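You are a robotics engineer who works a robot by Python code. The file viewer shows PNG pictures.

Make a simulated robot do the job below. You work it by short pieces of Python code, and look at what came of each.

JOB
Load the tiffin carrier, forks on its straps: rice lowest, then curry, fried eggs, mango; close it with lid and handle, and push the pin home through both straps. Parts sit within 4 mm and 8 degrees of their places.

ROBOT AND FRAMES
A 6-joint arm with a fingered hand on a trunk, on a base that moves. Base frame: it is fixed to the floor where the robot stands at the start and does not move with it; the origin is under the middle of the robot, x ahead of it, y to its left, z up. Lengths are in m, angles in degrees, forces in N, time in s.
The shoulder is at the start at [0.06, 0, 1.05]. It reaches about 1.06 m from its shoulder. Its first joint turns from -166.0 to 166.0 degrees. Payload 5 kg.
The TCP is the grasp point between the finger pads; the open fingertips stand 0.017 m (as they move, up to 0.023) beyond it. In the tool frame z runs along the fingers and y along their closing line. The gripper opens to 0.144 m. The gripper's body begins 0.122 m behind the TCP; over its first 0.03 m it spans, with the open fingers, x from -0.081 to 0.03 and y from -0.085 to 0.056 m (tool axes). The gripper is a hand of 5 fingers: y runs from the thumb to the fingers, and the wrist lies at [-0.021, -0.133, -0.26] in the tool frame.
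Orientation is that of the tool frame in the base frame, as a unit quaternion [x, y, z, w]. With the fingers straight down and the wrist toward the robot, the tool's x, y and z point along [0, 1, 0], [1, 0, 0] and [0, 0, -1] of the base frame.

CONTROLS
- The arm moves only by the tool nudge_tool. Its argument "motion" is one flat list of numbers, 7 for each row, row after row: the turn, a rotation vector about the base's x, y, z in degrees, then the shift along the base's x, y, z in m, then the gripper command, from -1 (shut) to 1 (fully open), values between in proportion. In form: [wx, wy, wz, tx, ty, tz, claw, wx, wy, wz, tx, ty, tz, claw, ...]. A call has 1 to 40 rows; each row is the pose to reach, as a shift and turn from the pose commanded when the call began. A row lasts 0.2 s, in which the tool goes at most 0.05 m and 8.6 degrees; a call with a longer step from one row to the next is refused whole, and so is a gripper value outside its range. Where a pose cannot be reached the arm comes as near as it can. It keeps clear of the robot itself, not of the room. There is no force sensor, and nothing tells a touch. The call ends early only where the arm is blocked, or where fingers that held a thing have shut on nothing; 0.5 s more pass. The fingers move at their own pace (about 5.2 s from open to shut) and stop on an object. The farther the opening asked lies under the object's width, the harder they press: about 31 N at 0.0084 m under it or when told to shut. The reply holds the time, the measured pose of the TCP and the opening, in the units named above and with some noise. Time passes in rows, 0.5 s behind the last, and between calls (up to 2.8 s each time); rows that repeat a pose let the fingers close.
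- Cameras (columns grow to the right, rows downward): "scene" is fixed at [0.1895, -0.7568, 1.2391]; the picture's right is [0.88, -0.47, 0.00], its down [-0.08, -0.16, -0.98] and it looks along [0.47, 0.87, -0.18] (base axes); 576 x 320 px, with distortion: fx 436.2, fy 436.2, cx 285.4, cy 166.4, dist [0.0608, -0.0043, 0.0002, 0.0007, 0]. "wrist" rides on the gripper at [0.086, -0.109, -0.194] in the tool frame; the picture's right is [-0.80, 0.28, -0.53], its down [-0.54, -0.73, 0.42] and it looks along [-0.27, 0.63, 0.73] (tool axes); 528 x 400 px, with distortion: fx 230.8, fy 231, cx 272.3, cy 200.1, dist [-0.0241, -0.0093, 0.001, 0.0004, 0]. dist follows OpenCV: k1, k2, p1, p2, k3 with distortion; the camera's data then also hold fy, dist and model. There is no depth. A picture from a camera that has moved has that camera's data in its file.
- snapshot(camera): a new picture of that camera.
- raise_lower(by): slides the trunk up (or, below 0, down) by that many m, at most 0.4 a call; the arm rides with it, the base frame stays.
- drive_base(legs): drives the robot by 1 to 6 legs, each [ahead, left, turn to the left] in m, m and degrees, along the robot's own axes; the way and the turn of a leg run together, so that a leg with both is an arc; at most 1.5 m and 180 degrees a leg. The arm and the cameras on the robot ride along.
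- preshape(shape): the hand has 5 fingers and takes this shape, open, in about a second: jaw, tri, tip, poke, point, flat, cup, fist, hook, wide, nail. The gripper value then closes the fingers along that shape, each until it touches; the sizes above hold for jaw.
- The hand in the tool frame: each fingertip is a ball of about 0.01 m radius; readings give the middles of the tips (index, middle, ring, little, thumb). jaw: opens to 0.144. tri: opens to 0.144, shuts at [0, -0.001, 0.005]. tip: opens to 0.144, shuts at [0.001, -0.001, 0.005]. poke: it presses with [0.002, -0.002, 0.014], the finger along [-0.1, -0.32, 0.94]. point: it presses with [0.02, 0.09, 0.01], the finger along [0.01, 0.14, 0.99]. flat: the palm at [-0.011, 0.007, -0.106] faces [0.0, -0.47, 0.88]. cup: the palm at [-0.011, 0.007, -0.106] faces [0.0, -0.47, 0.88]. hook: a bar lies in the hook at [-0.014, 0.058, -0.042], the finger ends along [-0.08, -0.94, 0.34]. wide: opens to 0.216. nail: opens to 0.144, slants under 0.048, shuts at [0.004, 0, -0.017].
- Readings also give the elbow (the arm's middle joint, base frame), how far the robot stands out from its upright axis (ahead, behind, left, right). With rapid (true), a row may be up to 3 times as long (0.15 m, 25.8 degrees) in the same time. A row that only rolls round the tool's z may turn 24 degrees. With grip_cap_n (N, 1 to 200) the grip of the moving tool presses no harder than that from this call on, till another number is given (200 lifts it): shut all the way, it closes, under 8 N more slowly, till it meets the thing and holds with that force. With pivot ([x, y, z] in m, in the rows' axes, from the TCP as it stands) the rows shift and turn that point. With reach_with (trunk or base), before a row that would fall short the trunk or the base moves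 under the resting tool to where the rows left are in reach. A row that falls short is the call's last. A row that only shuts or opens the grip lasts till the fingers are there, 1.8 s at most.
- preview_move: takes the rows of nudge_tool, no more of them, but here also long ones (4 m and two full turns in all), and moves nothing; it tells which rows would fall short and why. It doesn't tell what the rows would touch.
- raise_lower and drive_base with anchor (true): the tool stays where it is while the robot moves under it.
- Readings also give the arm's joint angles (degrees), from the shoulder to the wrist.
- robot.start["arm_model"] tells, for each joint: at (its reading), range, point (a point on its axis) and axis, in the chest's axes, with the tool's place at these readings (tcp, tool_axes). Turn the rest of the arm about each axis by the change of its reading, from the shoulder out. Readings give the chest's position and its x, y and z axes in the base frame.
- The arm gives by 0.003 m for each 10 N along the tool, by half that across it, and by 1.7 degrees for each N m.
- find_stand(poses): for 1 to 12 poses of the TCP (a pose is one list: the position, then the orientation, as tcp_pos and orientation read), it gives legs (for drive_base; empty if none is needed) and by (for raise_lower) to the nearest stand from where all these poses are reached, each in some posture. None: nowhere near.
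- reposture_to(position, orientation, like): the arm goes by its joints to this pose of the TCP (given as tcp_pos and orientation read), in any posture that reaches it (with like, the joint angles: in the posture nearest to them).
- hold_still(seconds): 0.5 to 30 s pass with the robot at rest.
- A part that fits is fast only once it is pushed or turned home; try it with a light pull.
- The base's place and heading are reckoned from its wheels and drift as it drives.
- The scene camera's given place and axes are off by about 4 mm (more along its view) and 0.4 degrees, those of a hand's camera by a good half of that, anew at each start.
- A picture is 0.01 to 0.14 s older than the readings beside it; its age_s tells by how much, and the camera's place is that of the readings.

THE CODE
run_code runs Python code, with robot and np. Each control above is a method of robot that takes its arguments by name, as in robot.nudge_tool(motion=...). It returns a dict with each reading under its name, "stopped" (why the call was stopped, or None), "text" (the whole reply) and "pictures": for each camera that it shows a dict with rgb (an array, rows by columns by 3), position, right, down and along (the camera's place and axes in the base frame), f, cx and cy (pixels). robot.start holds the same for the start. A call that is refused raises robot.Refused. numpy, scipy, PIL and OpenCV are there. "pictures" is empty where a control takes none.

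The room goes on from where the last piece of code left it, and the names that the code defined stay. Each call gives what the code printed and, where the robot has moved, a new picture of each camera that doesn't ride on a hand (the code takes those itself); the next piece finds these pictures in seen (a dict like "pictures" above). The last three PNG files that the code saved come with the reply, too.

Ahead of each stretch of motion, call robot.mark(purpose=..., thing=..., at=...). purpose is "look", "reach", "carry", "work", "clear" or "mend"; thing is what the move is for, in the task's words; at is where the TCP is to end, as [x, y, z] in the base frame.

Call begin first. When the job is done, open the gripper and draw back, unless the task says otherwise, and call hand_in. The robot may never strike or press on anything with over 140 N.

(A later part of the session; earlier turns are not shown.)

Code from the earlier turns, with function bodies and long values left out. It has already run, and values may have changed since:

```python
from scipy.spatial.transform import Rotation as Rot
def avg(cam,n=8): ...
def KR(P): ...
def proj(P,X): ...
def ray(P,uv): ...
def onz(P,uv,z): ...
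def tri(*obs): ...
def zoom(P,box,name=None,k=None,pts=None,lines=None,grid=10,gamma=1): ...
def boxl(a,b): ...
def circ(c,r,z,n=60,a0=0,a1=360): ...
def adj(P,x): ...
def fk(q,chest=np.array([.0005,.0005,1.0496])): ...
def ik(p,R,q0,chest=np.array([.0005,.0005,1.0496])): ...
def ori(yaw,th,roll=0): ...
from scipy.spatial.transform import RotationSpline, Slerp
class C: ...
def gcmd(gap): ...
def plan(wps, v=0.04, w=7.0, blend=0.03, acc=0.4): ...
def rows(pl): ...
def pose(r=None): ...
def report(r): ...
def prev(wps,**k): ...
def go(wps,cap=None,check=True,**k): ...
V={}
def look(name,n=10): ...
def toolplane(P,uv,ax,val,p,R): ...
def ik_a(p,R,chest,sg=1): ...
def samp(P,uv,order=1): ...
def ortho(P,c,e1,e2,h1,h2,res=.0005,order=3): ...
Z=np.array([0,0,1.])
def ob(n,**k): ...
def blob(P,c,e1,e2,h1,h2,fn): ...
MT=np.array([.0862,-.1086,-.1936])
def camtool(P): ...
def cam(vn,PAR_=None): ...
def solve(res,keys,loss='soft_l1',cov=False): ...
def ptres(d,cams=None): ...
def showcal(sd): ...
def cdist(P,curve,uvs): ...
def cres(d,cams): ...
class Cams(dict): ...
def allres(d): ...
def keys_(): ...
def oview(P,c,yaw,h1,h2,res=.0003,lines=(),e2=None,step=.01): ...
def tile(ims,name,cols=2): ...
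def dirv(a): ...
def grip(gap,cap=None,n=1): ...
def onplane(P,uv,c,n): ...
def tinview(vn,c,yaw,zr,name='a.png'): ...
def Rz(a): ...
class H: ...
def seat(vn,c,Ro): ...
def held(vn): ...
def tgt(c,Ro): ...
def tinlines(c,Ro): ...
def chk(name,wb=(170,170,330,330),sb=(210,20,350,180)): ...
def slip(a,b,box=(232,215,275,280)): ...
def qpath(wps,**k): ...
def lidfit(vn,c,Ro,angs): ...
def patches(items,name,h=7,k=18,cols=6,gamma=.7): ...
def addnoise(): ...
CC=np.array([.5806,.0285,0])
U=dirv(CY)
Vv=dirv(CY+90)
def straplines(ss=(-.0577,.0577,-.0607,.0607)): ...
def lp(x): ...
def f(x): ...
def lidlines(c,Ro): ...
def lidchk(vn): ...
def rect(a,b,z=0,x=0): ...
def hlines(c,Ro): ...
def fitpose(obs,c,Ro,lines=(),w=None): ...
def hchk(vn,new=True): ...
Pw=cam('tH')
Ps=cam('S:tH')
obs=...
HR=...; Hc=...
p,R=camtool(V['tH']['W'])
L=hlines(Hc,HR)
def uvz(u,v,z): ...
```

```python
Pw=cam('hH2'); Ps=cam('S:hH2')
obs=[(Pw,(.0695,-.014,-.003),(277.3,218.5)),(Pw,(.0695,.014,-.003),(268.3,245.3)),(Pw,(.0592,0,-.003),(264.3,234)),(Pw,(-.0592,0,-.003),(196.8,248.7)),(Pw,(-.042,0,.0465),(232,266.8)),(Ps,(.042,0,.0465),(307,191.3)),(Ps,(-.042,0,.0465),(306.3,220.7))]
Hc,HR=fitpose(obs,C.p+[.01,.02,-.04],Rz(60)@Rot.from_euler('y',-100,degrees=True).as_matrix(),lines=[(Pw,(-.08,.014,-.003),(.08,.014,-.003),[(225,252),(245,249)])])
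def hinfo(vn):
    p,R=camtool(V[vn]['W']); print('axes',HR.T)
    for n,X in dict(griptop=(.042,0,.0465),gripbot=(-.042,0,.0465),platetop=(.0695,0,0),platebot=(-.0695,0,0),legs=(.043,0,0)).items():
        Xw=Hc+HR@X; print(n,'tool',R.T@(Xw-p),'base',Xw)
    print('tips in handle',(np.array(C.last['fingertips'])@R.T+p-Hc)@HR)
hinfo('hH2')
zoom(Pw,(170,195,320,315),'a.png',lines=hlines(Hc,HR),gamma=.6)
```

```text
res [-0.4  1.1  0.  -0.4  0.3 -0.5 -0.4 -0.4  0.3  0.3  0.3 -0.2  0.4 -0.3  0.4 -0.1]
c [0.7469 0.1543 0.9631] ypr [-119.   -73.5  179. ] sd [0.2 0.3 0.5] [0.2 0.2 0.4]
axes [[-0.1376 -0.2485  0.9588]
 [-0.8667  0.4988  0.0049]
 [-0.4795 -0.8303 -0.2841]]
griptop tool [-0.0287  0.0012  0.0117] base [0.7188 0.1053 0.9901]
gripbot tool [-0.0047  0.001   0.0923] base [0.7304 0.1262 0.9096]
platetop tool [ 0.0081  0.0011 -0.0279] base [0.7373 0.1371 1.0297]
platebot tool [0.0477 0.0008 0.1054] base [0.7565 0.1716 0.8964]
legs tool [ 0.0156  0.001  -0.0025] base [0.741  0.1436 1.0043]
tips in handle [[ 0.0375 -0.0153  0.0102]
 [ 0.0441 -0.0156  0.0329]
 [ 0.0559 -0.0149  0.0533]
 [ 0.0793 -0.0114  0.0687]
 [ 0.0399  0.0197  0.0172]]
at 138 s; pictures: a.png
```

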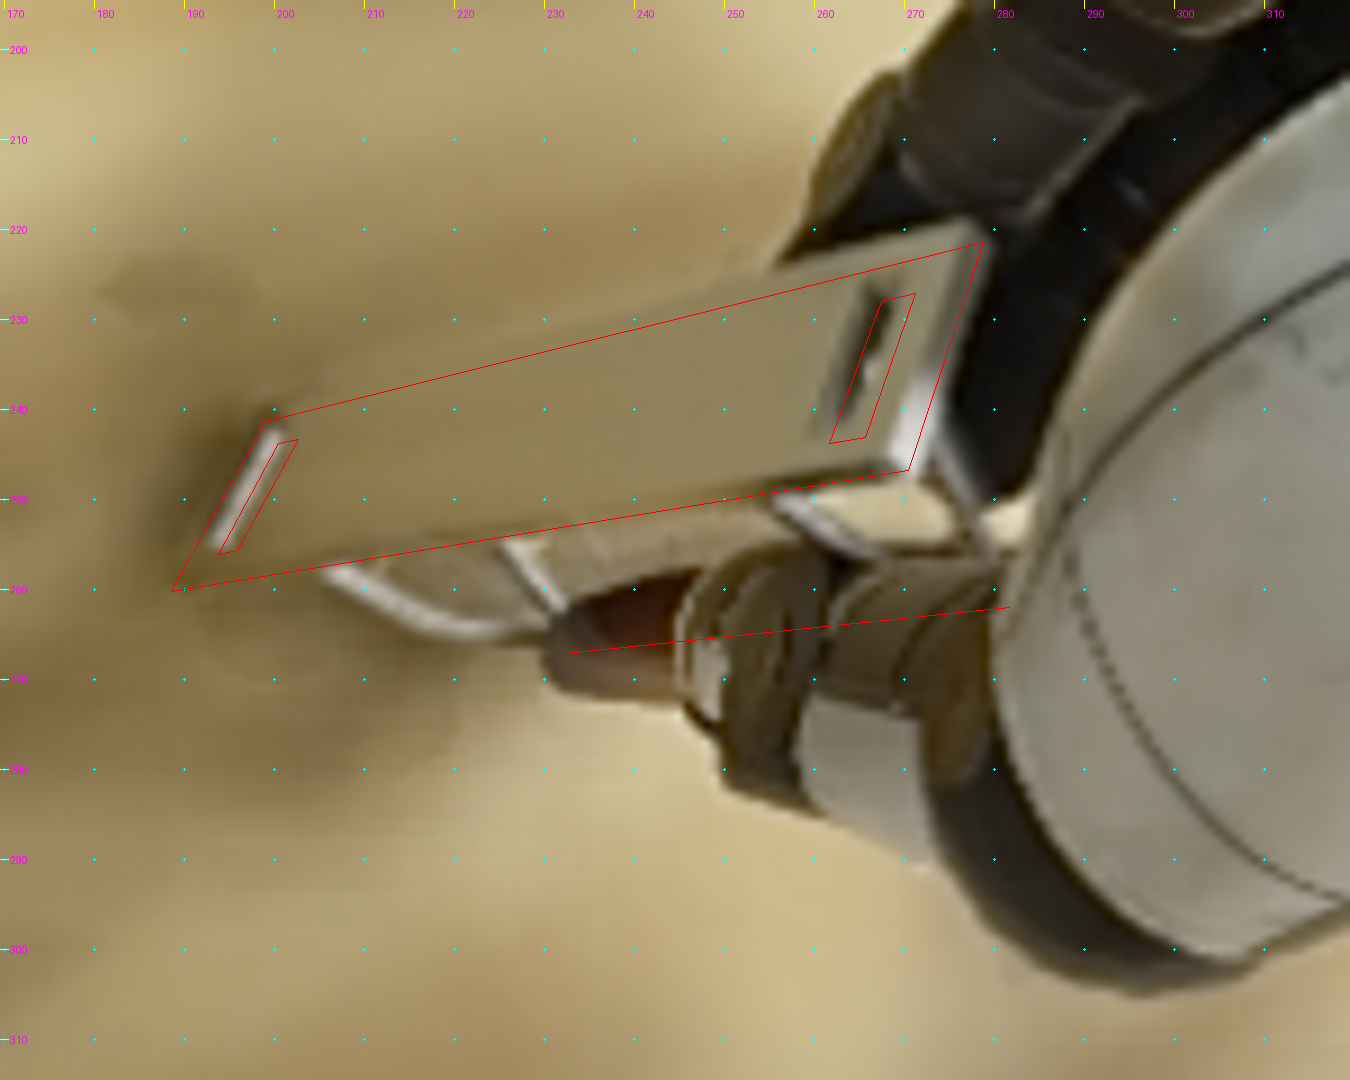

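```python
for o_ in ([('scene',(348.3,198.5)),('preH',(93.5,153.5)),('tL3',(90,115)),('start',(119.5,28))],[('preL',(259.5,159.5)),('preH',(258.3,68.5)),('tL3',(244,107.3)),('start',(247,89))]):
    X,r=tri(*[(cam(a),b) for a,b in o_]); print((X-CC)@U,(X-CC)@Vv,X[2],r)
E=np.array([.7565,.1716,.8955])+.003*dirv(60); pe=E+.097*dirv(60)+[0,0,.04]; Re=ori(72,90)
for n,X in dict(pip=(-.016,.075,-.04),idx=(.02,.055,-.06),knuckle=(.03,.056,-.11),cam=MT+[.02,0,0]).items(): Xw=pe+Re@X; print(n,(Xw-CC)@U,(Xw-CC)@Vv,Xw[2])
```

```text
0.3812907308243381 0.03202524196188407 0.921768978078163 [array([0.2, 0.2]), array([0.1, 1.1]), array([ 0.6, -0.8]), array([-0.5, -0.2])]
0.37744255008457855 -0.3584022106363644 0.920659067539845 [array([ 1.7, -0.7]), array([ 0.4, -0.9]), array([-0.8,  0.1]), array([-0.5,  0.6])]
pip 0.3440142173376145 0.06069589695070173 0.9755
idx 0.35267873972397246 0.10095662287332145 0.9955
knuckle 0.360018049234055 0.10782208250215995 1.0455
cam 0.2863626920908623 0.27357638369554893 1.1291
at 138 s; pictures: none, as the robot has not moved
```

```python
def arc(r_,a): return E+r_*np.cos(np.radians(a))*dirv(60)+(r_*np.sin(np.radians(a))+.005)*Z+[0,.001,0]
go([(arc(.101,111),ori(62,90),gcmd(.008)),(arc(.097,100),ori(64,90),None),(arc(.095,88),ori(66,90),None),(arc(.094,75),ori(68,90),None),(arc(.094,62),ori(70,90),None)],v=.008,blend=.005,acc=.3)
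v=look('hH3'); addnoise(); print(C.last['fingertips'])
zoom(cam('hH3'),(180,195,330,325),'a.png',gamma=.55,k=8,grid=5); zoom(cam('S:hH3'),(270,130,350,240),'b.png',gamma=.55,k=9)
```

```text
t 141.3 tcp [0.7803 0.2119 0.9831] err mm [ 0.2 -1.5 -0.4] deg [-0.25 -0.04 -0.46] gap 0.0106 q [-42.0, 39.4, 0.0, 77.6, -59.2, 61.2, 69.5] chest [0.1119, -0.1869, 1.1468] stopped None
[[0.0079, 0.0128, 0.0048], [-0.0161, 0.0138, 0.0061], [-0.0387, 0.0102, 0.0015], [-0.0599, 0.0118, -0.0173], [-0.0002, -0.0156, 0.003]]
at 141 s; pictures: scene, a.png, b.png
```

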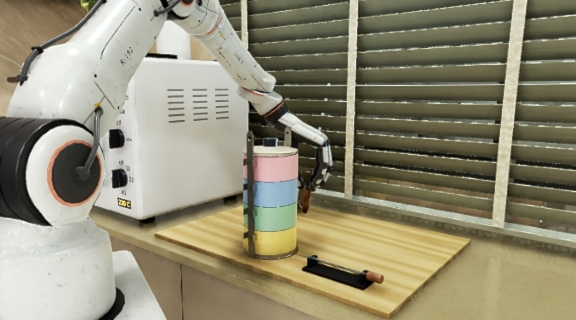

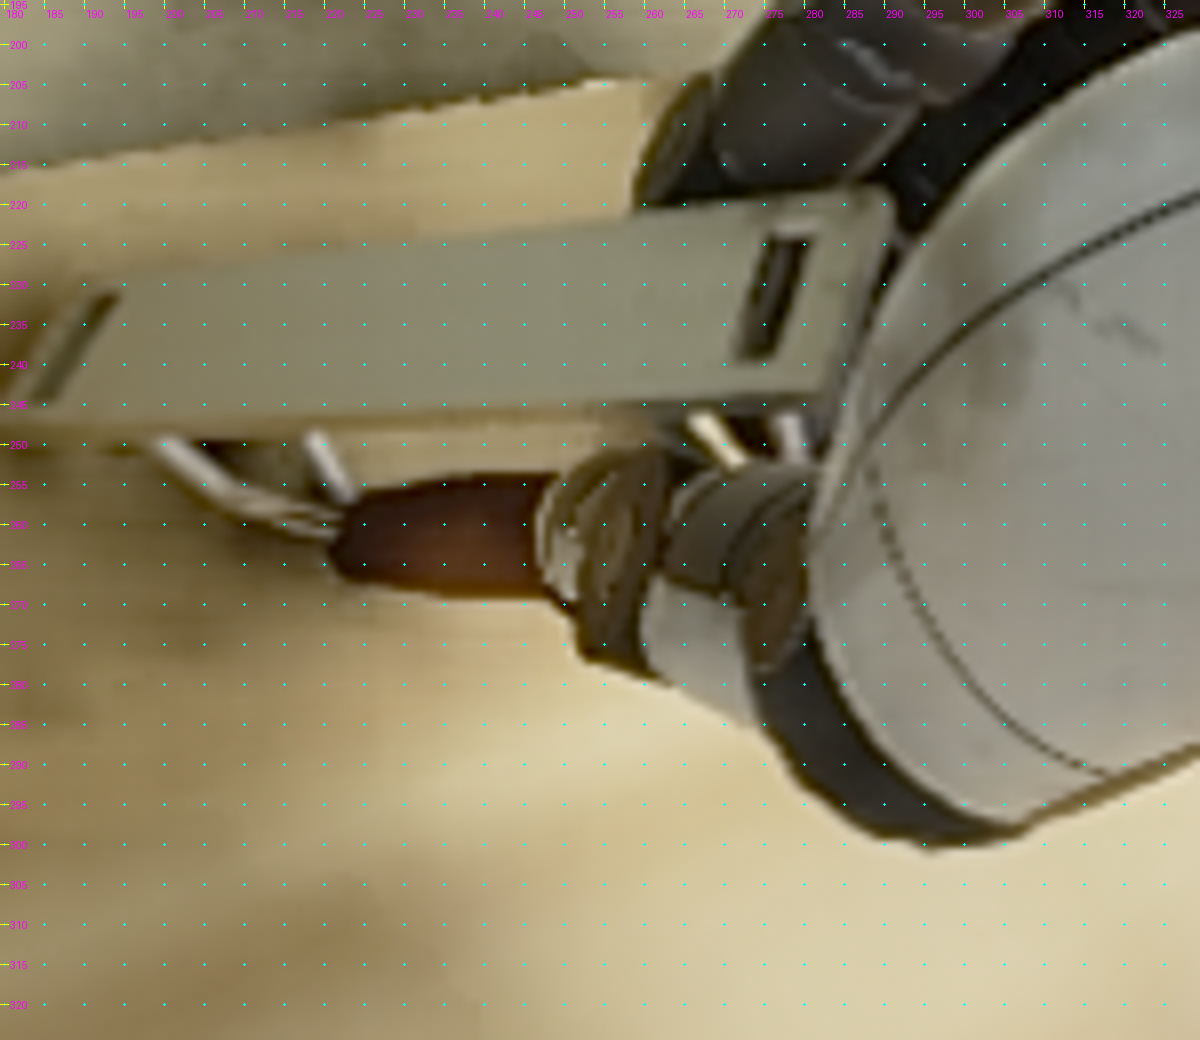

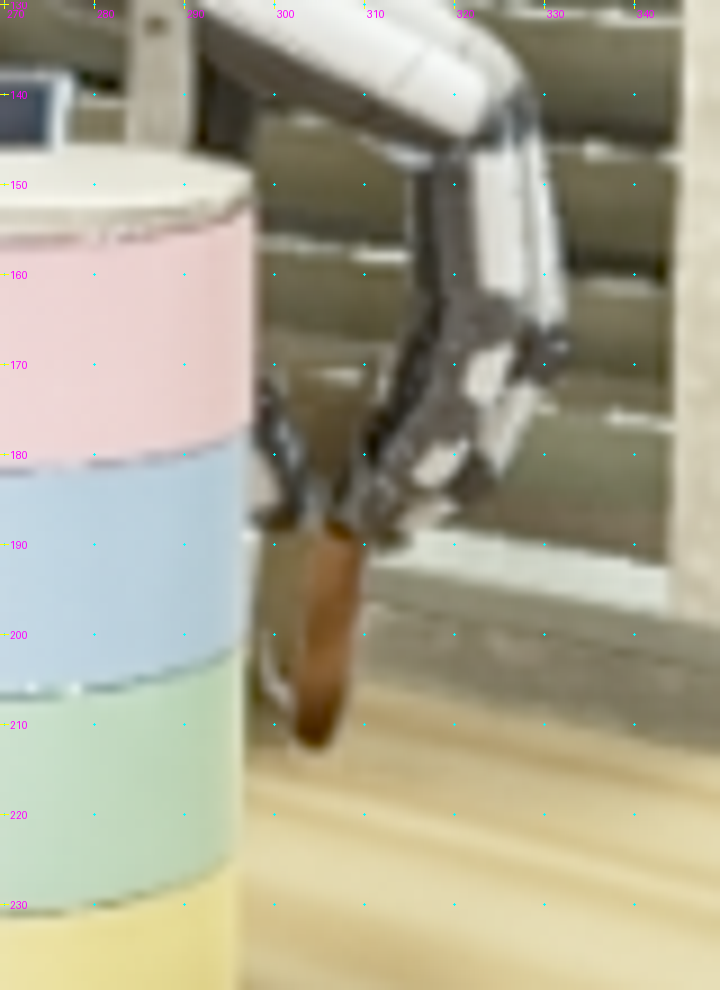

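```python
Pw=cam('hH3'); Ps=cam('S:hH3')
obs=[(Pw,(.0695,-.014,-.003),(289,217.3)),(Pw,(.0695,.014,-.003),(282.3,243)),(Pw,(.0592,0,-.003),(276.2,230.8)),(Pw,(-.0592,0,-.003),(188.3,237.5)),(Pw,(-.042,0,.0465),(223.5,262)),(Ps,(.042,0,.0465),(306.6,188.3)),(Ps,(-.042,0,.0465),(304.5,211.5))]
Hc,HR=fitpose(obs,C.p+[.01,.02,-.04],HR,lines=[(Pw,(-.08,.014,-.003),(.08,.014,-.003),[(200,247.3),(245,245)]),(Pw,(-.08,-.014,-.003),(.08,-.014,-.003),[(210,226.5),(250,221.8)])])
hinfo('hH3'); print([((Hc+HR@X-CC)@U).round(3) for X in([-.0695,.014,0],[-.0695,-.014,0])])
zoom(Pw,(160,195,320,315),'a.png',lines=hlines(Hc,HR),gamma=.6)
```

```text
res [ 0.6  0.6 -0.4 -0.2 -0.4 -0.1  0.1  0.4 -0.4 -0.2  1.5 -0.8  0.  -0.6 -0.3 -0.3  0.3  0.6]
c [0.7938 0.2437 0.9594] ypr [-107.6  -62.7  174.8] sd [0.2 0.3 0.5] [0.2 0.2 0.4]
axes [[-0.1389 -0.4378  0.8883]
 [-0.9251  0.3774  0.0414]
 [-0.3533 -0.816  -0.4574]]
griptop tool [-0.0264 -0.0007  0.0068] base [0.7715 0.1874 0.9755]
gripbot tool [ 0.0125 -0.0029  0.0813] base [0.7832 0.2242 0.9009]
platetop tool [ 0.0021  0.0022 -0.039 ] base [0.7841 0.2133 1.0212]
platebot tool [ 0.0664 -0.0013  0.0842] base [0.8034 0.2742 0.8977]
legs tool [ 0.0144  0.0015 -0.0155] base [0.7878 0.2249 0.9976]
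tips in handle [[ 0.0283 -0.0124  0.0145]
 [ 0.0383 -0.0142  0.0364]
 [ 0.0527 -0.0111  0.0544]
 [ 0.0792 -0.0125  0.0645]
 [ 0.0329  0.0158  0.0223]]
[np.float64(0.292), np.float64(0.311)]
at 141 s; pictures: a.png
```

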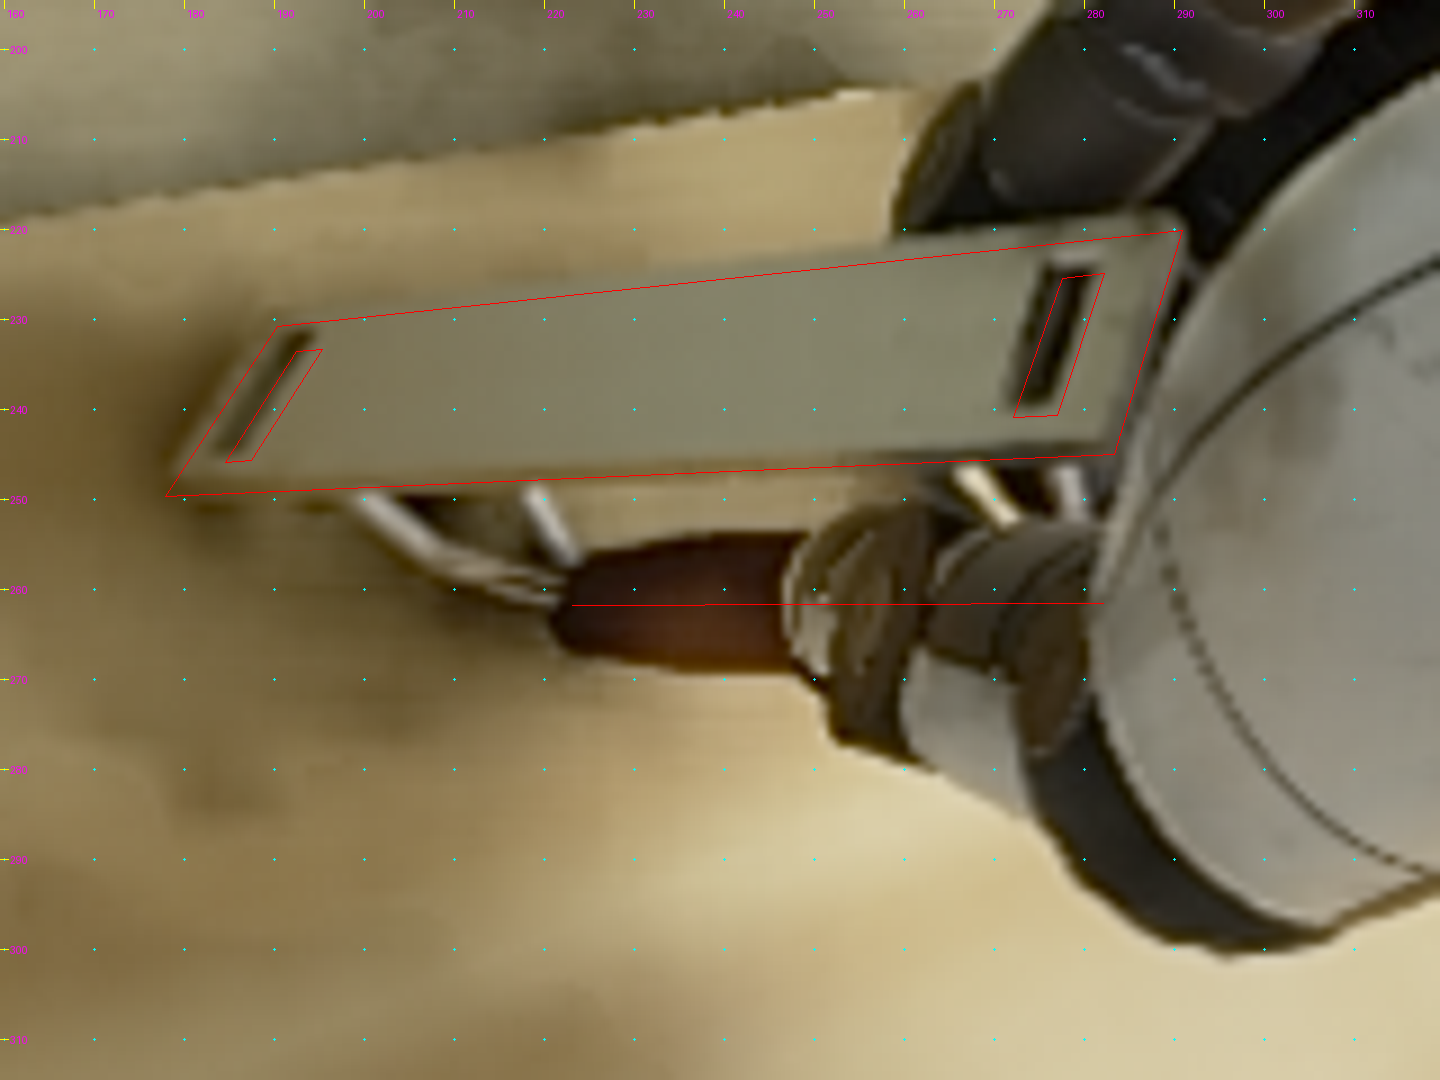

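```python
look('n0'); addnoise()
print(C.p,C.R,C.g)
print(C.last['text'])
from PIL import Image
Image.fromarray(V['n0']['W']['rgb']).resize((1056,800),Image.LANCZOS).save('w.png')
print(V['n0'].keys())
Image.fromarray(V['n0']['S']['rgb']).resize((1440,800),Image.LANCZOS).save('s.png')
print(Hc,HR)
```

```text
[0.7801 0.2134 0.9835] [[ 0.342   0.9397  0.    ]
 [ 0.9397 -0.342   0.    ]
 [ 0.      0.     -1.    ]] -0.8888888888888888
t: 141.3
tcp_pos: [0.7803, 0.2119, 0.9831]
orientation: [0.821, 0.57, -0.001, 0.002]
finger_gap: 0.0106
shape: jaw
fingertips: [[0.0079, 0.0128, 0.0048], [-0.0161, 0.0138, 0.0061], [-0.0387, 0.0102, 0.0015], [-0.0599, 0.0118, -0.0173], [-0.0002, -0.0156, 0.003]]
joint angles: [-42.0, 39.4, 0.0, 77.6, -59.2, 61.2, 69.5]
elbow: [0.3633, -0.0198, 1.3932]
joints allow a turn about the tool's z of: [50.0, -40.0]
trunk travel left (down, up): [-0.557, 0.033]
robot x, y, heading: [0.1129, -0.193, -0.2]
stands out: [0.734, 0.319, 0.547, 0.319]
chest position: [0.1119, -0.1869, 1.1468]
chest axes: [[1.0, -0.0018, -0.0012], [0.0018, 1.0, -0.0017], [0.0012, 0.0017, 1.0]]
dict_keys(['W', 'S', 'r', 'cp', 'cR'])
[0.7938 0.2437 0.9594] [[-0.1389 -0.9251 -0.3533]
 [-0.4378  0.3774 -0.816 ]
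 [ 0.8883  0.0414 -0.4574]]
at 141 s; pictures: w.png, s.png
```

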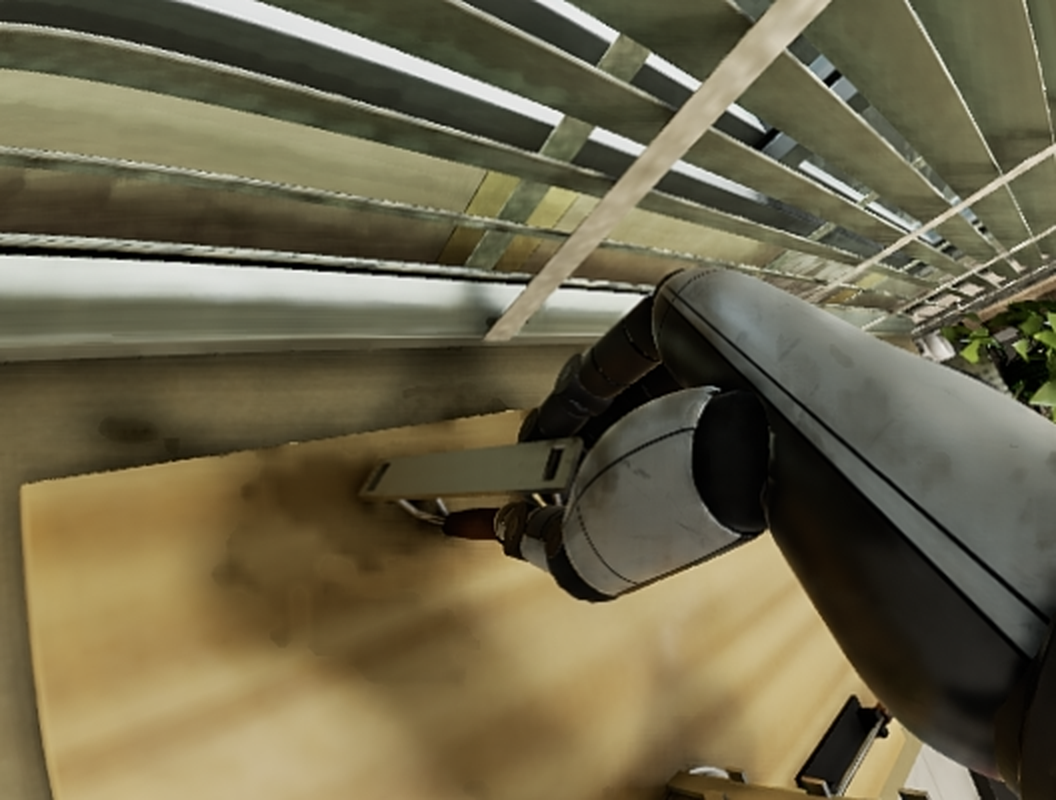

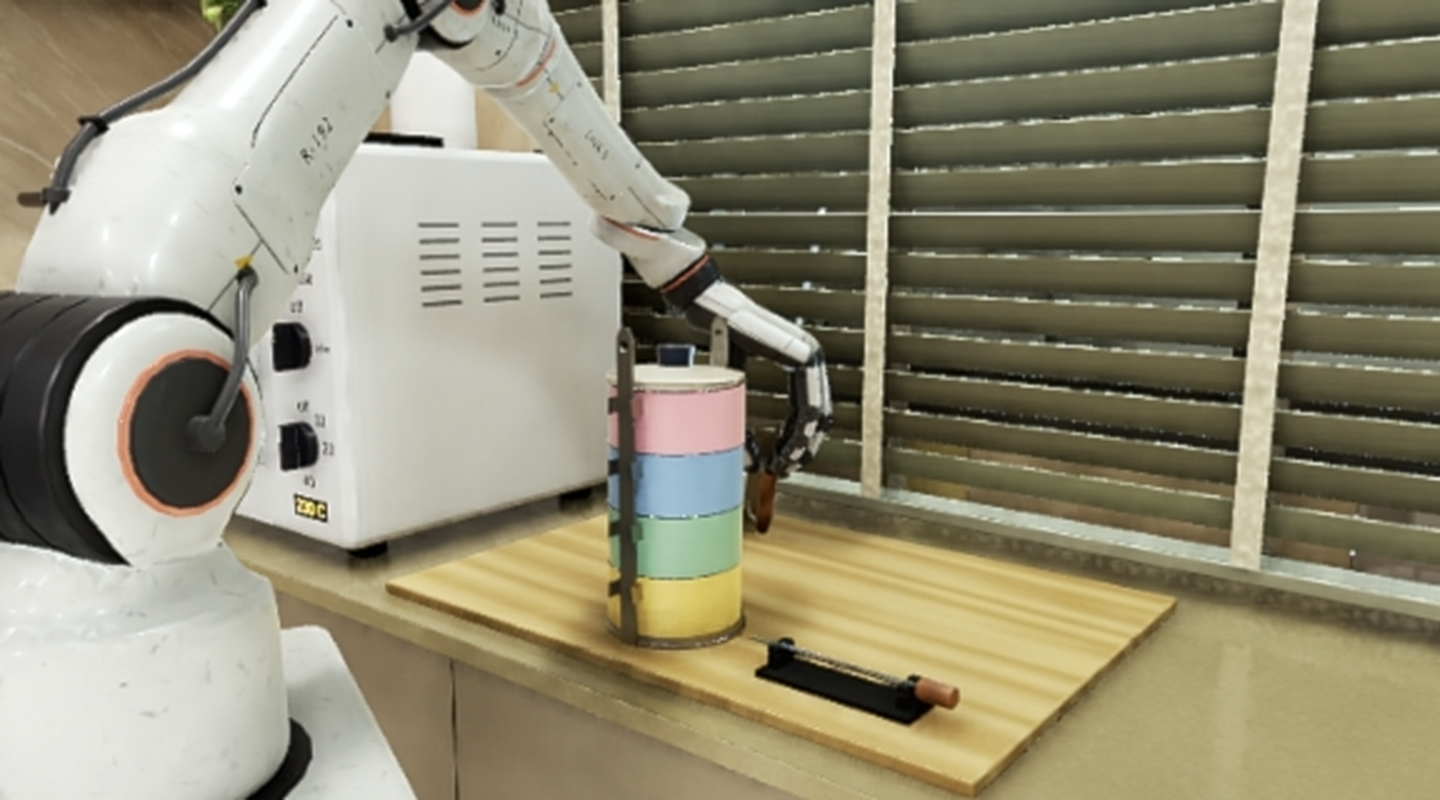

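```python
print(robot.start['arm_model'])
print(ori(70,90,30))
```

```text
{'at': [54.1, -9.45, 0.0, 97.2, 6.53, 84.55, -83.18], 'range': [[-164.0, 164.0], [-84.0, 118.0], [0.0, 0.0], [2.0, 147.0], [-164.0, 164.0], [-164.0, 164.0], [-172.0, 172.0]], 'point': [[0.0598, 0.0002, -0.1714], [0.0597, 0.0003, 0.0003], [0.0495, 0.0144, 0.1049], [0.0482, 0.0161, 0.3556], [0.1243, -0.0889, 0.3999], [0.2877, -0.3147, 0.4109], [0.3298, -0.3147, 0.3551]], 'axis': [[0.0002, -0.0003, -1.0], [0.8101, 0.5863, 0.0], [0.0, 0.0, 0.0], [0.8101, 0.5863, 0.0], [0.5859, -0.8094, 0.0396], [0.9877, 0.1027, 0.1182], [0.602, -0.0004, -0.7985]], 'slides': [False, False, False, False, False, False, False], 'tcp': [0.4211, -0.2935, 0.1508], 'tool_axes': [[0.0002, 1.0, -0.0003], [1.0, -0.0002, 0.0002], [0.0002, -0.0003, -1.0]]}
[[ 0.342   0.8138 -0.4698]
 [ 0.9397 -0.2962  0.171 ]
 [ 0.     -0.5    -0.866 ]]
at 141 s; pictures: none, as the robot has not moved
```

```python
def oriy(yaw,phi,th=90): # +x_tool dips by phi
    return ori(yaw,th)@Rot.from_rotvec([0,-np.radians(phi),0]).as_matrix()
print(oriy(70,45))
chest=np.array(C.last['chest position']); q0=np.array(C.last['joint angles'],float)
def clear(q):
    p,R,pts,_=fk(q,chest)
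    chain=[pts[3],pts[4],pts[5],pts[6],p+R@[-.02,-.05,-.15],p]
    X=np.concatenate([np.linspace(a,b,15) for a,b in zip(chain[:-1],chain[1:])]+[[p+R@[.086,-.109,-.194]]])
    u=(X-CC)@U; v=(X-CC)@Vv
    dc=np.hypot(np.maximum(np.hypot(u,v)-.062,0),np.maximum(X[:,2]-1.155,0)).min()
    do=np.hypot(np.maximum(.358-v,0),np.maximum(X[:,2]-1.31,0)); do=np.hypot(do,np.maximum(-.1-u,0)).min()
    return np.round([dc,do,.38-u.max()],3)
print('now',clear(q0))
for v in (.0,-.1,-.18):
  for yaw in (70,90,113,135):
    q=q0.copy(); p1=uvz(.19,v,.95); R1=oriy(yaw,50); mn=np.ones(3)
    for s in np.linspace(0,1,11):
        q,e=ik(C.p+(p1-C.p)*s,Slerp([0,1],Rot.from_matrix([C.R,R1]))(s).as_matrix(),q,chest); mn=np.minimum(mn,clear(q))
    print(v,yaw,q.round(0),round(e,4),clear(q),mn)
```

```text
[[ 0.2418  0.9397 -0.2418]
 [ 0.6645 -0.342  -0.6645]
 [-0.7071  0.     -0.7071]]
now [0.162 0.128 0.125]
0.0 70 [-44.  65.  -0.  48. -92. 115.  19.] 0.0 [0.113 0.131 0.13 ] [0.113 0.121 0.124]
0.0 90 [-47.  51.   0.  75. -89.  88.  33.] 0.0 [0.128 0.128 0.19 ] [0.128 0.116 0.124]
0.0 113 [-46.  38.   0.  98. -98.  64.  46.] 0.0 [0.108 0.154 0.19 ] [0.108 0.118 0.124]
0.0 135 [ -42.   29.   -0.  114. -120.   44.   63.] 0.0 [0.049 0.209 0.19 ] [0.049 0.122 0.124]
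-0.1 70 [-37.  59.  -0.  60. -89. 102.  26.] 0.0 [0.083 0.231 0.13 ] [0.083 0.129 0.124]
-0.1 90 [-38.  46.  -0.  84. -91.  78.  38.] 0.0 [0.074 0.228 0.19 ] [0.074 0.129 0.124]
-0.1 113 [ -37.   35.   -0.  104. -104.   55.   52.] 0.0 [0.026 0.254 0.19 ] [0.026 0.129 0.124]
-0.1 135 [ -31.   27.   -0.  118. -134.   38.   73.] 0.0 [0.    0.309 0.19 ] [0.    0.129 0.124]
-0.18 70 [-30.  56.  -0.  65. -89.  94.  28.] 0.0 [0.067 0.311 0.13 ] [0.067 0.129 0.124]
-0.18 90 [-31.  44.  -0.  88. -93.  71.  40.] 0.0 [0.041 0.308 0.19 ] [0.041 0.129 0.124]
-0.18 113 [ -28.   33.   -0.  107. -110.   49.   56.] 0.0 [0.    0.334 0.19 ] [0.    0.129 0.124]
-0.18 135 [ -21.   26.   -0.  119. -148.   33.   83.] 0.0 [0.    0.389 0.19 ] [0.    0.129 0.124]
at 141 s; pictures: none, as the robot has not moved
```

```python
p1=uvz(.205,-.06,1.012); R1=oriy(95,52)
robot.mark(purpose='mend',thing='handle',at=[float(x) for x in p1])
Rm=Slerp([0,1],Rot.from_matrix([C.R,R1]))(.15).as_matrix()
pm=C.p+(p1-C.p)*.1; pm[2]=1.008
wps=[(pm,Rm,None),(p1,R1,None)]
qpath(wps,v=.025,w=5,blend=.015)
go(wps,v=.025,w=5,blend=.015,acc=.3)
look('n1'); addnoise()
seat('hH3',Hc,HR); c,Ro=held('n1')
Image.fromarray(V['n1']['W']['rgb']).resize((1056,800),Image.LANCZOS).save('w.png')
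uv=proj(cam('S:n1'),c); print(uv)
tile([zoom(cam('n1'),(165,190,315,320),gamma=.6,k=5,lines=hlines(c,Ro)),zoom(cam('S:n1'),(uv[0]-45,uv[1]-40,uv[0]+45,uv[1]+40),gamma=.6,k=8,lines=hlines(c,Ro))],'a.png')
print(C.last['fingertips'])
```

```text
[[-42.  40.  -0.  77. -59.  63.  67.]
 [-42.  41.  -0.  73. -66.  72.  53.]
 [-42.  42.   0.  74. -73.  77.  43.]
 [-42.  42.   0.  76. -82.  80.  35.]
 [-42.  42.  -0.  80. -90.  81.  30.]] [-42.  42.  -0.  81. -91.  82.  29.] max step [0. 0. 0. 2. 3. 3. 5.]
t 144.4 tcp [0.7936 0.0522 1.0121] err mm [ 0.9 -1.9  0.1] deg [-0.43 -0.32 -0.07] gap 0.005 q [-41.8, 42.4, 0.0, 81.0, -91.6, 81.9, 29.3] chest [0.1121, -0.1869, 1.1468] stopped None
seat [0.0343 0.0005 0.0226]
[345.0407 200.261 ]
[[0.0089, 0.0133, 0.0056], [-0.0154, 0.0118, 0.006], [-0.0386, 0.0066, 0.0011], [-0.061, 0.0097, -0.0172], [0.0012, -0.0177, 0.0044]]
at 144 s; pictures: scene, w.png, a.png
```

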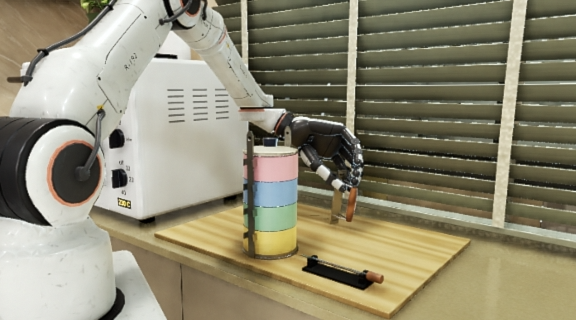

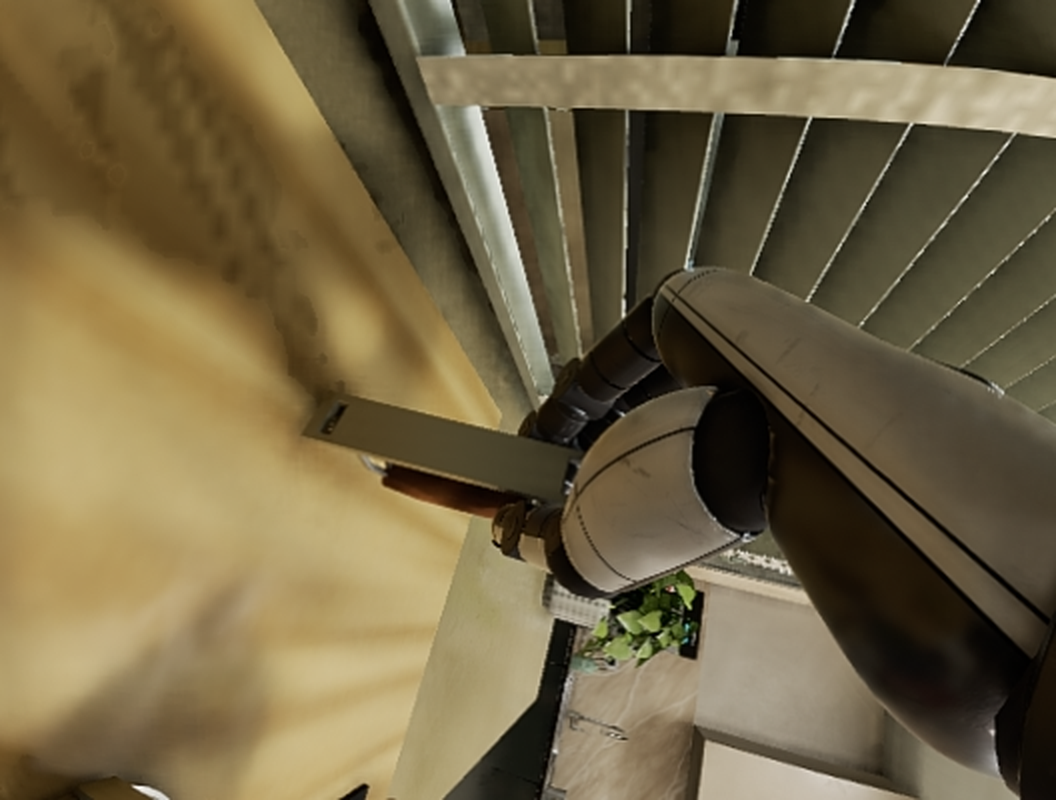

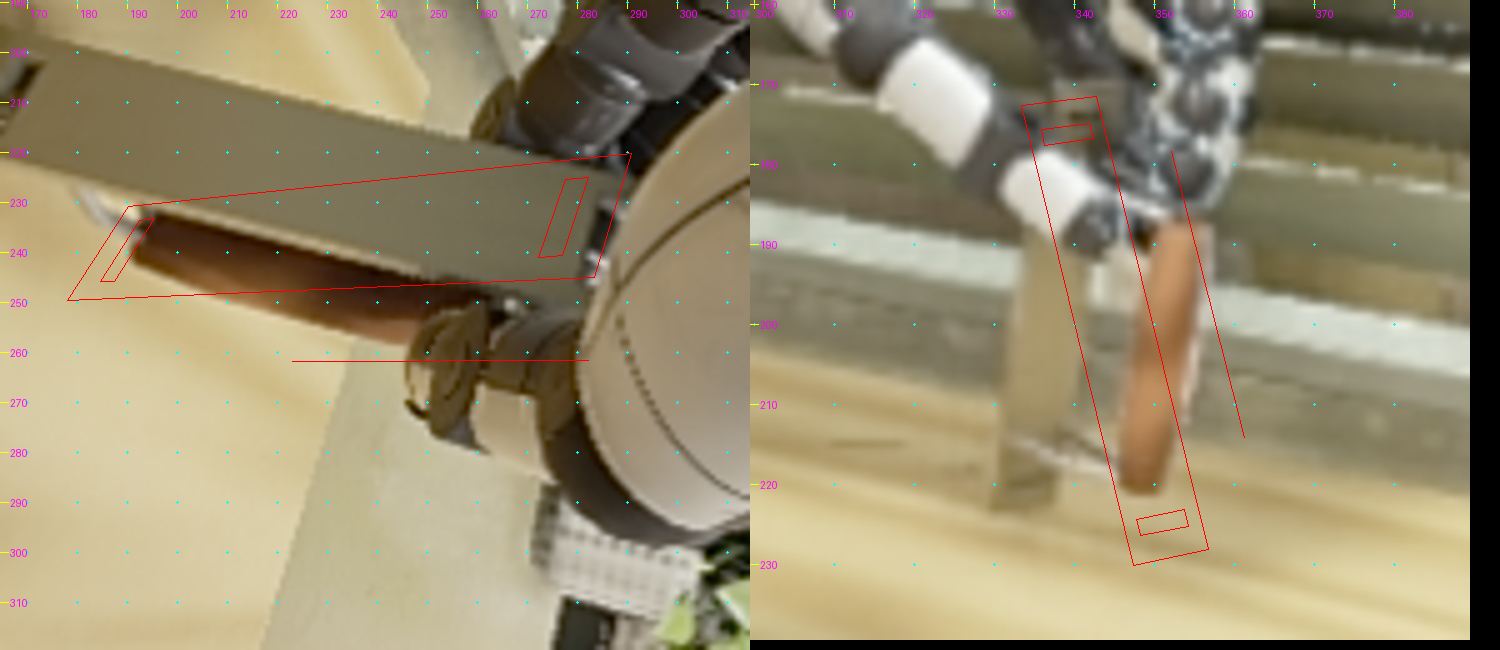

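```python
zoom(cam('n1'),(140,185,300,275),'a.png',gamma=.7,k=10)
zoom(cam('S:n1'),(315,160,375,235),'b.png',gamma=.8,k=14)
```

```text
at 144 s; pictures: a.png, b.png
```

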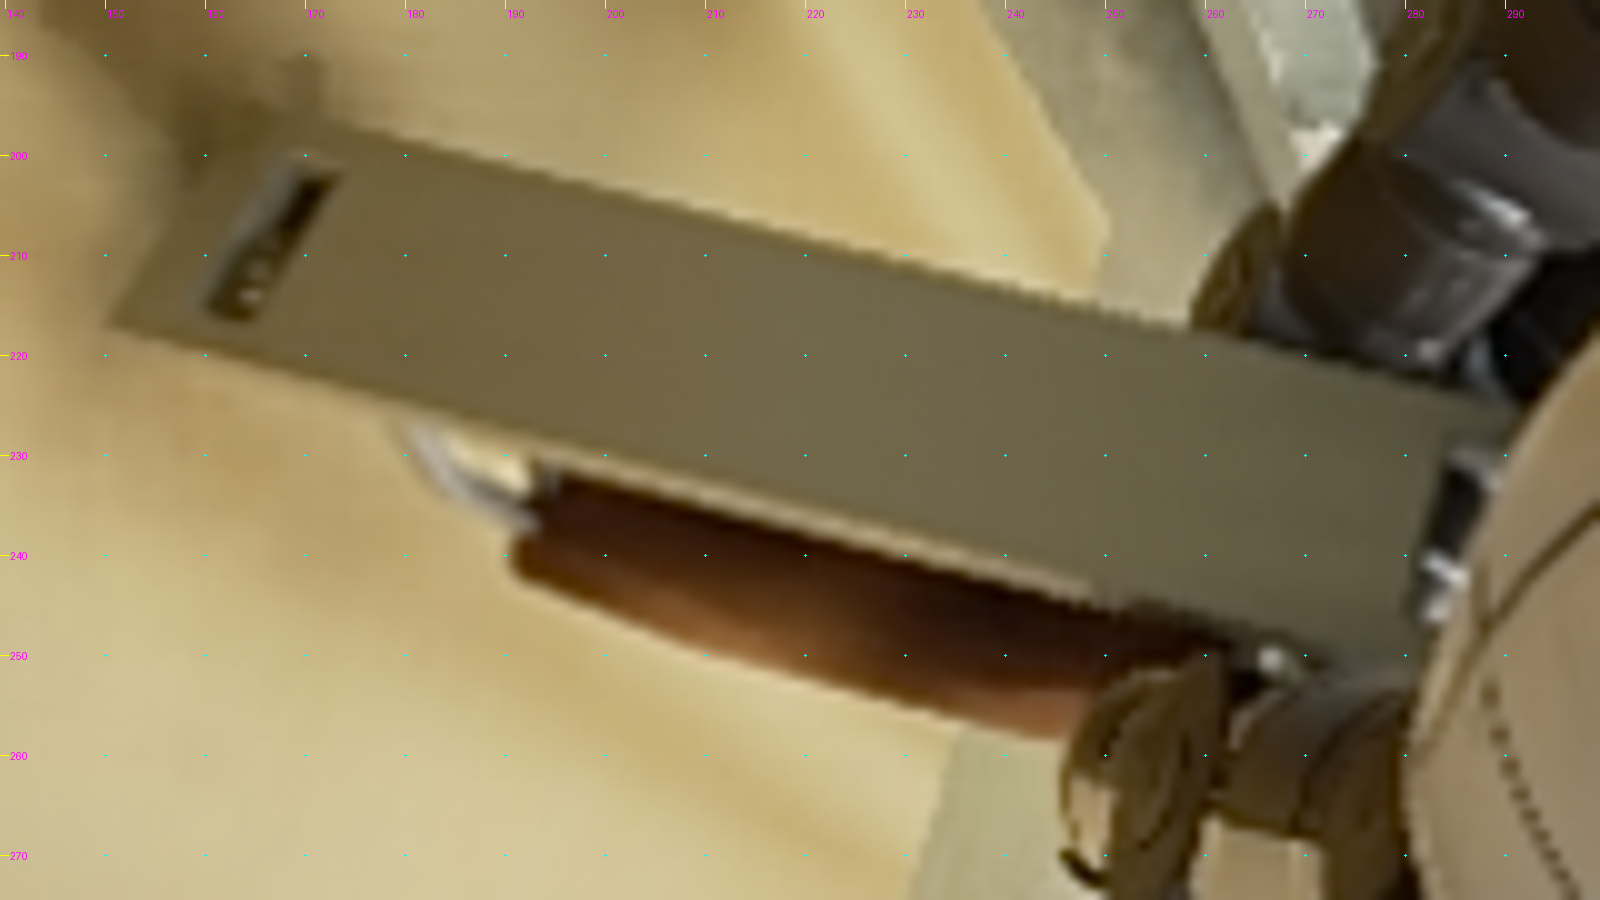

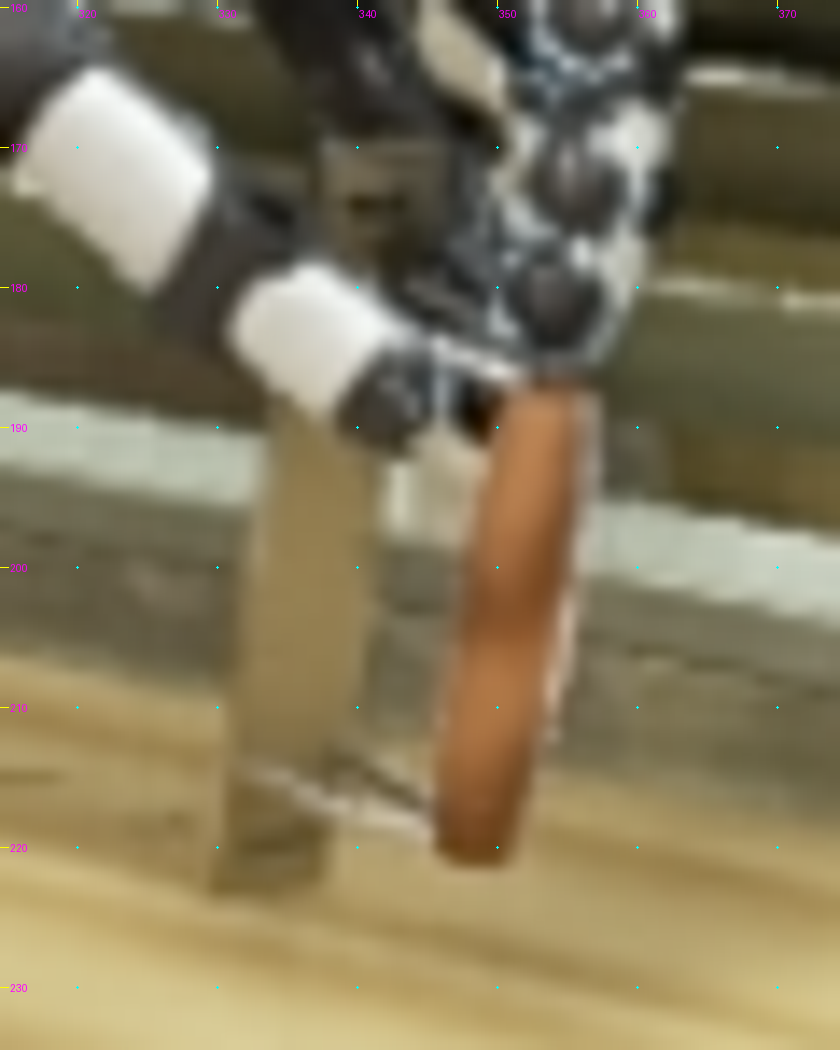

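```python
W=cam('n1');S=cam('S:n1')
obs=[(W,(-.0695,.014,-.002),(150.3,216.8)),(W,(-.0567,-.009,-.003),(173.5,201.8)),(W,(-.0567,.009,-.003),(164.3,216.7)),(W,(.0567,-.009,-.003),(284,229)),(W,(.0567,.009,-.003),(280.3,246.5)),
(S,(-.0695,.014,-.0015),(329.3,223.3)),(S,(.0695,.014,-.0015),(337.3,169.4)),(S,(-.042,0,.0465),(348.2,220.8)),(S,(.042,0,.0465),(353.6,186.6))]
lines=[(W,(-.0695,-.014,-.003),(.0695,-.014,-.003),[(180,198.5),(200,203.3),(240,213),(260,217.8)]),(W,(-.0695,.014,0),(.0695,.014,0),[(160,220.5),(180,225.8),(220,237),(240,242.6)])]
Hc,HR=fitpose(obs,c,Ro,lines); hinfo('n1')
print(camtool(V['n1']['W'])[0])
for y in(-.014,.014):
    for z in (0,-.003): print(Hc+HR@[-.0695,y,z])
tile([zoom(W,(140,185,300,275),gamma=.7,k=6,lines=hlines(Hc,HR)),zoom(S,(315,160,375,235),gamma=.8,k=8,lines=hlines(Hc,HR))],'a.png',1)
```

```text
res [-0.6  0.5  0.3 -0.6  0.1 -1.   0.8  0.2  0.2 -0.5  0.1  0.9 -0.3  0.7  0.4 -0.4  0.1  0.3 -0.1  0.1  0.3  0.5  0.5  0.5 -0.  -0.4]
c [0.7902 0.0803 0.972 ] ypr [-69.9 -82.1 166.6] sd [0.2 0.3 0.2] [0.3 0.2 0.7]
axes [[ 0.0475 -0.1297  0.9904]
 [-0.9923 -0.1197  0.0319]
 [ 0.1144 -0.9843 -0.1344]]
griptop tool [-0.012   0.0022  0.0209] base [0.7976 0.0291 1.0073]
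gripbot tool [ 0.0606 -0.0011  0.0629] base [0.7936 0.04   0.9241]
platetop tool [-0.0126  0.0018 -0.0332] base [0.7935 0.0713 1.0408]
platebot tool [ 0.1076 -0.0036  0.0363] base [0.7869 0.0894 0.9032]
legs tool [ 0.0103  0.0008 -0.0199] base [0.7923 0.0748 1.0146]
tips in handle [[ 0.0319 -0.0122  0.0232]
 [ 0.0527 -0.0095  0.0356]
 [ 0.075  -0.0032  0.0428]
 [ 0.1037 -0.0053  0.0382]
 [ 0.038   0.0191  0.025 ]]
[0.7934 0.0527 1.0105]
[0.8008 0.091  0.9027]
[0.8005 0.094  0.9031]
[0.7731 0.0877 0.9036]
[0.7727 0.0906 0.904 ]
at 144 s; pictures: a.png
```

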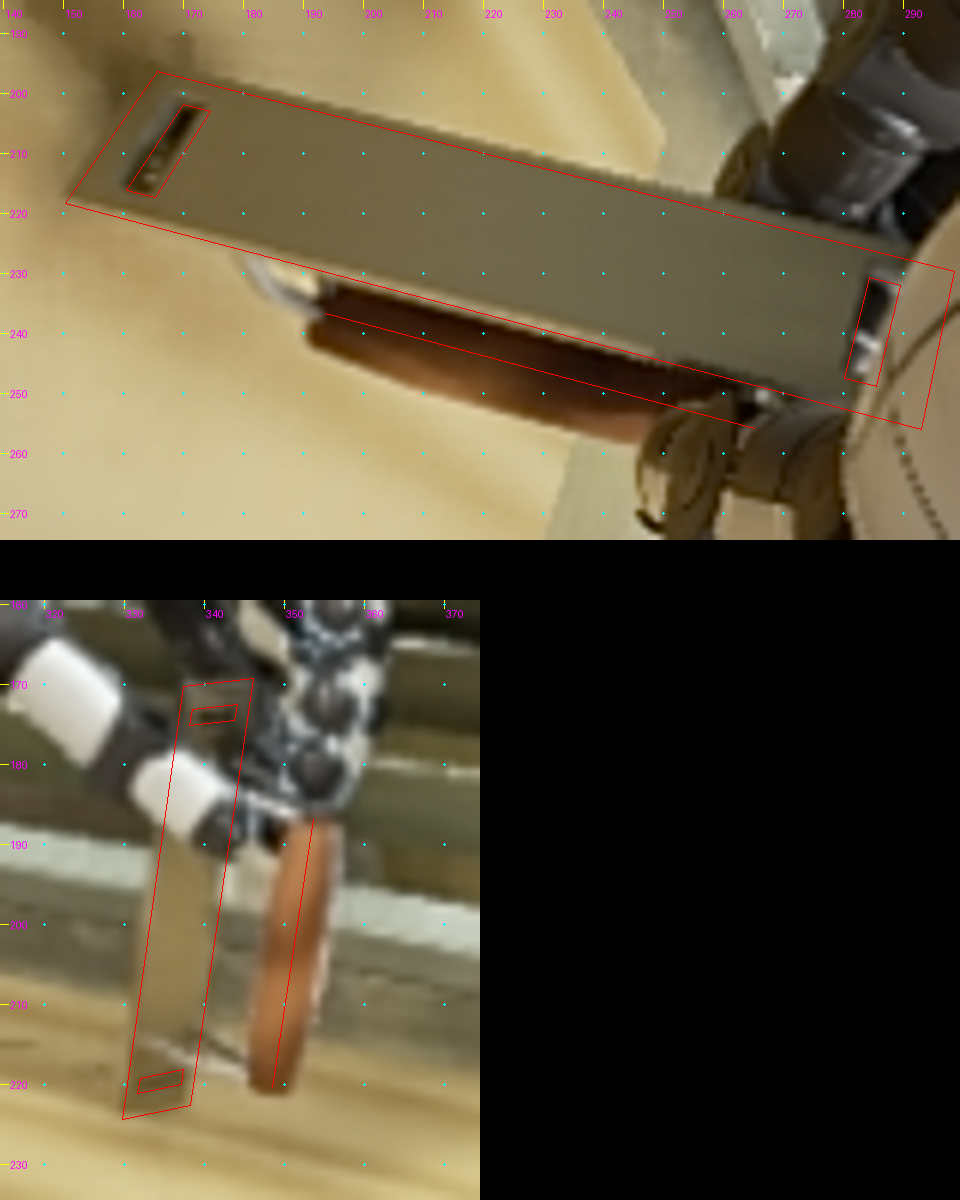

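```python
q0=np.array(C.last['joint angles'],float); print('now',clear(q0))
for u in (.2,.26):
  for yaw,phi in ((80,52),(95,52),(95,40),(70,60)):
    q=q0.copy(); out=[]
    for v,z in [(-.1,1.0),(-.18,1.0),(-.25,1.0),(-.3,1.0),(-.37,1.0),(-.18,.93),(-.1,.93),(0,.93)]:
        q,e=ik(uvz(u,v,z),oriy(yaw,phi),q,chest); out.append((float(clear(q)[0]) if e<1e-3 else -1))
    print(u,yaw,phi,out,q.round(0))
S=cam('S:n1')
zoom(S,(370,225,485,320),'a.png',k=12,lines=[[uvz(-.084,-.31,z),uvz(.331,-.31,z)] for z in(.8955,.887)])
p,R,pts,_=fk(q0,chest); zoom(S,(60,0,420,260),'b.png',k=4,lines=[pts[3:]],pts=pts[3:],grid=0); print(pts)
```

```text
now [0.125 0.188 0.175]
0.2 80 52 [0.111, 0.092, 0.089, 0.098, 0.122, 0.047, 0.072, 0.116] [-46.  63.   0.  57. -91. 103.  25.]
0.2 95 52 [0.096, 0.067, 0.064, 0.078, 0.114, 0.024, 0.06, 0.124] [-47.  52.  -0.  76. -91.  84.  35.]
0.2 95 40 [0.092, 0.081, 0.092, 0.114, 0.155, 0.032, 0.053, 0.113] [-44.  45.  -0.  84. -83.  71.  44.]
0.2 70 60 [0.087, 0.077, 0.077, 0.082, 0.099, 0.033, 0.048, 0.075] [ -45.   89.   -0.   12. -113.  136.  -12.]
0.26 80 52 [0.1, 0.094, 0.096, 0.102, 0.118, 0.049, 0.058, 0.068] [-44.  81.  -0.  22. -96. 112.   5.]
0.26 95 52 [0.108, 0.09, 0.09, 0.1, 0.126, 0.045, 0.068, 0.112] [-45.  62.  -0.  59. -91.  86.  26.]
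0.26 95 40 [0.119, 0.109, 0.118, 0.133, 0.163, 0.061, 0.073, 0.113] [-42.  54.  -0.  68. -81.  73.  35.]
0.26 70 60 [-1, -1, -1, -1, -1, -1, -1, -1] [ -44.   88.   -0.   12. -107.  126.   -6.]
[[ 0.1717 -0.1867  0.9754]
 [ 0.1716 -0.1867  1.1471]
 [ 0.2249 -0.139   1.2254]
 [ 0.371  -0.0085  1.3818]
 [ 0.4687  0.079   1.3422]
 [ 0.6424  0.2342  1.1887]
 [ 0.6883  0.1939  1.1547]]
at 144 s; pictures: a.png, b.png
```

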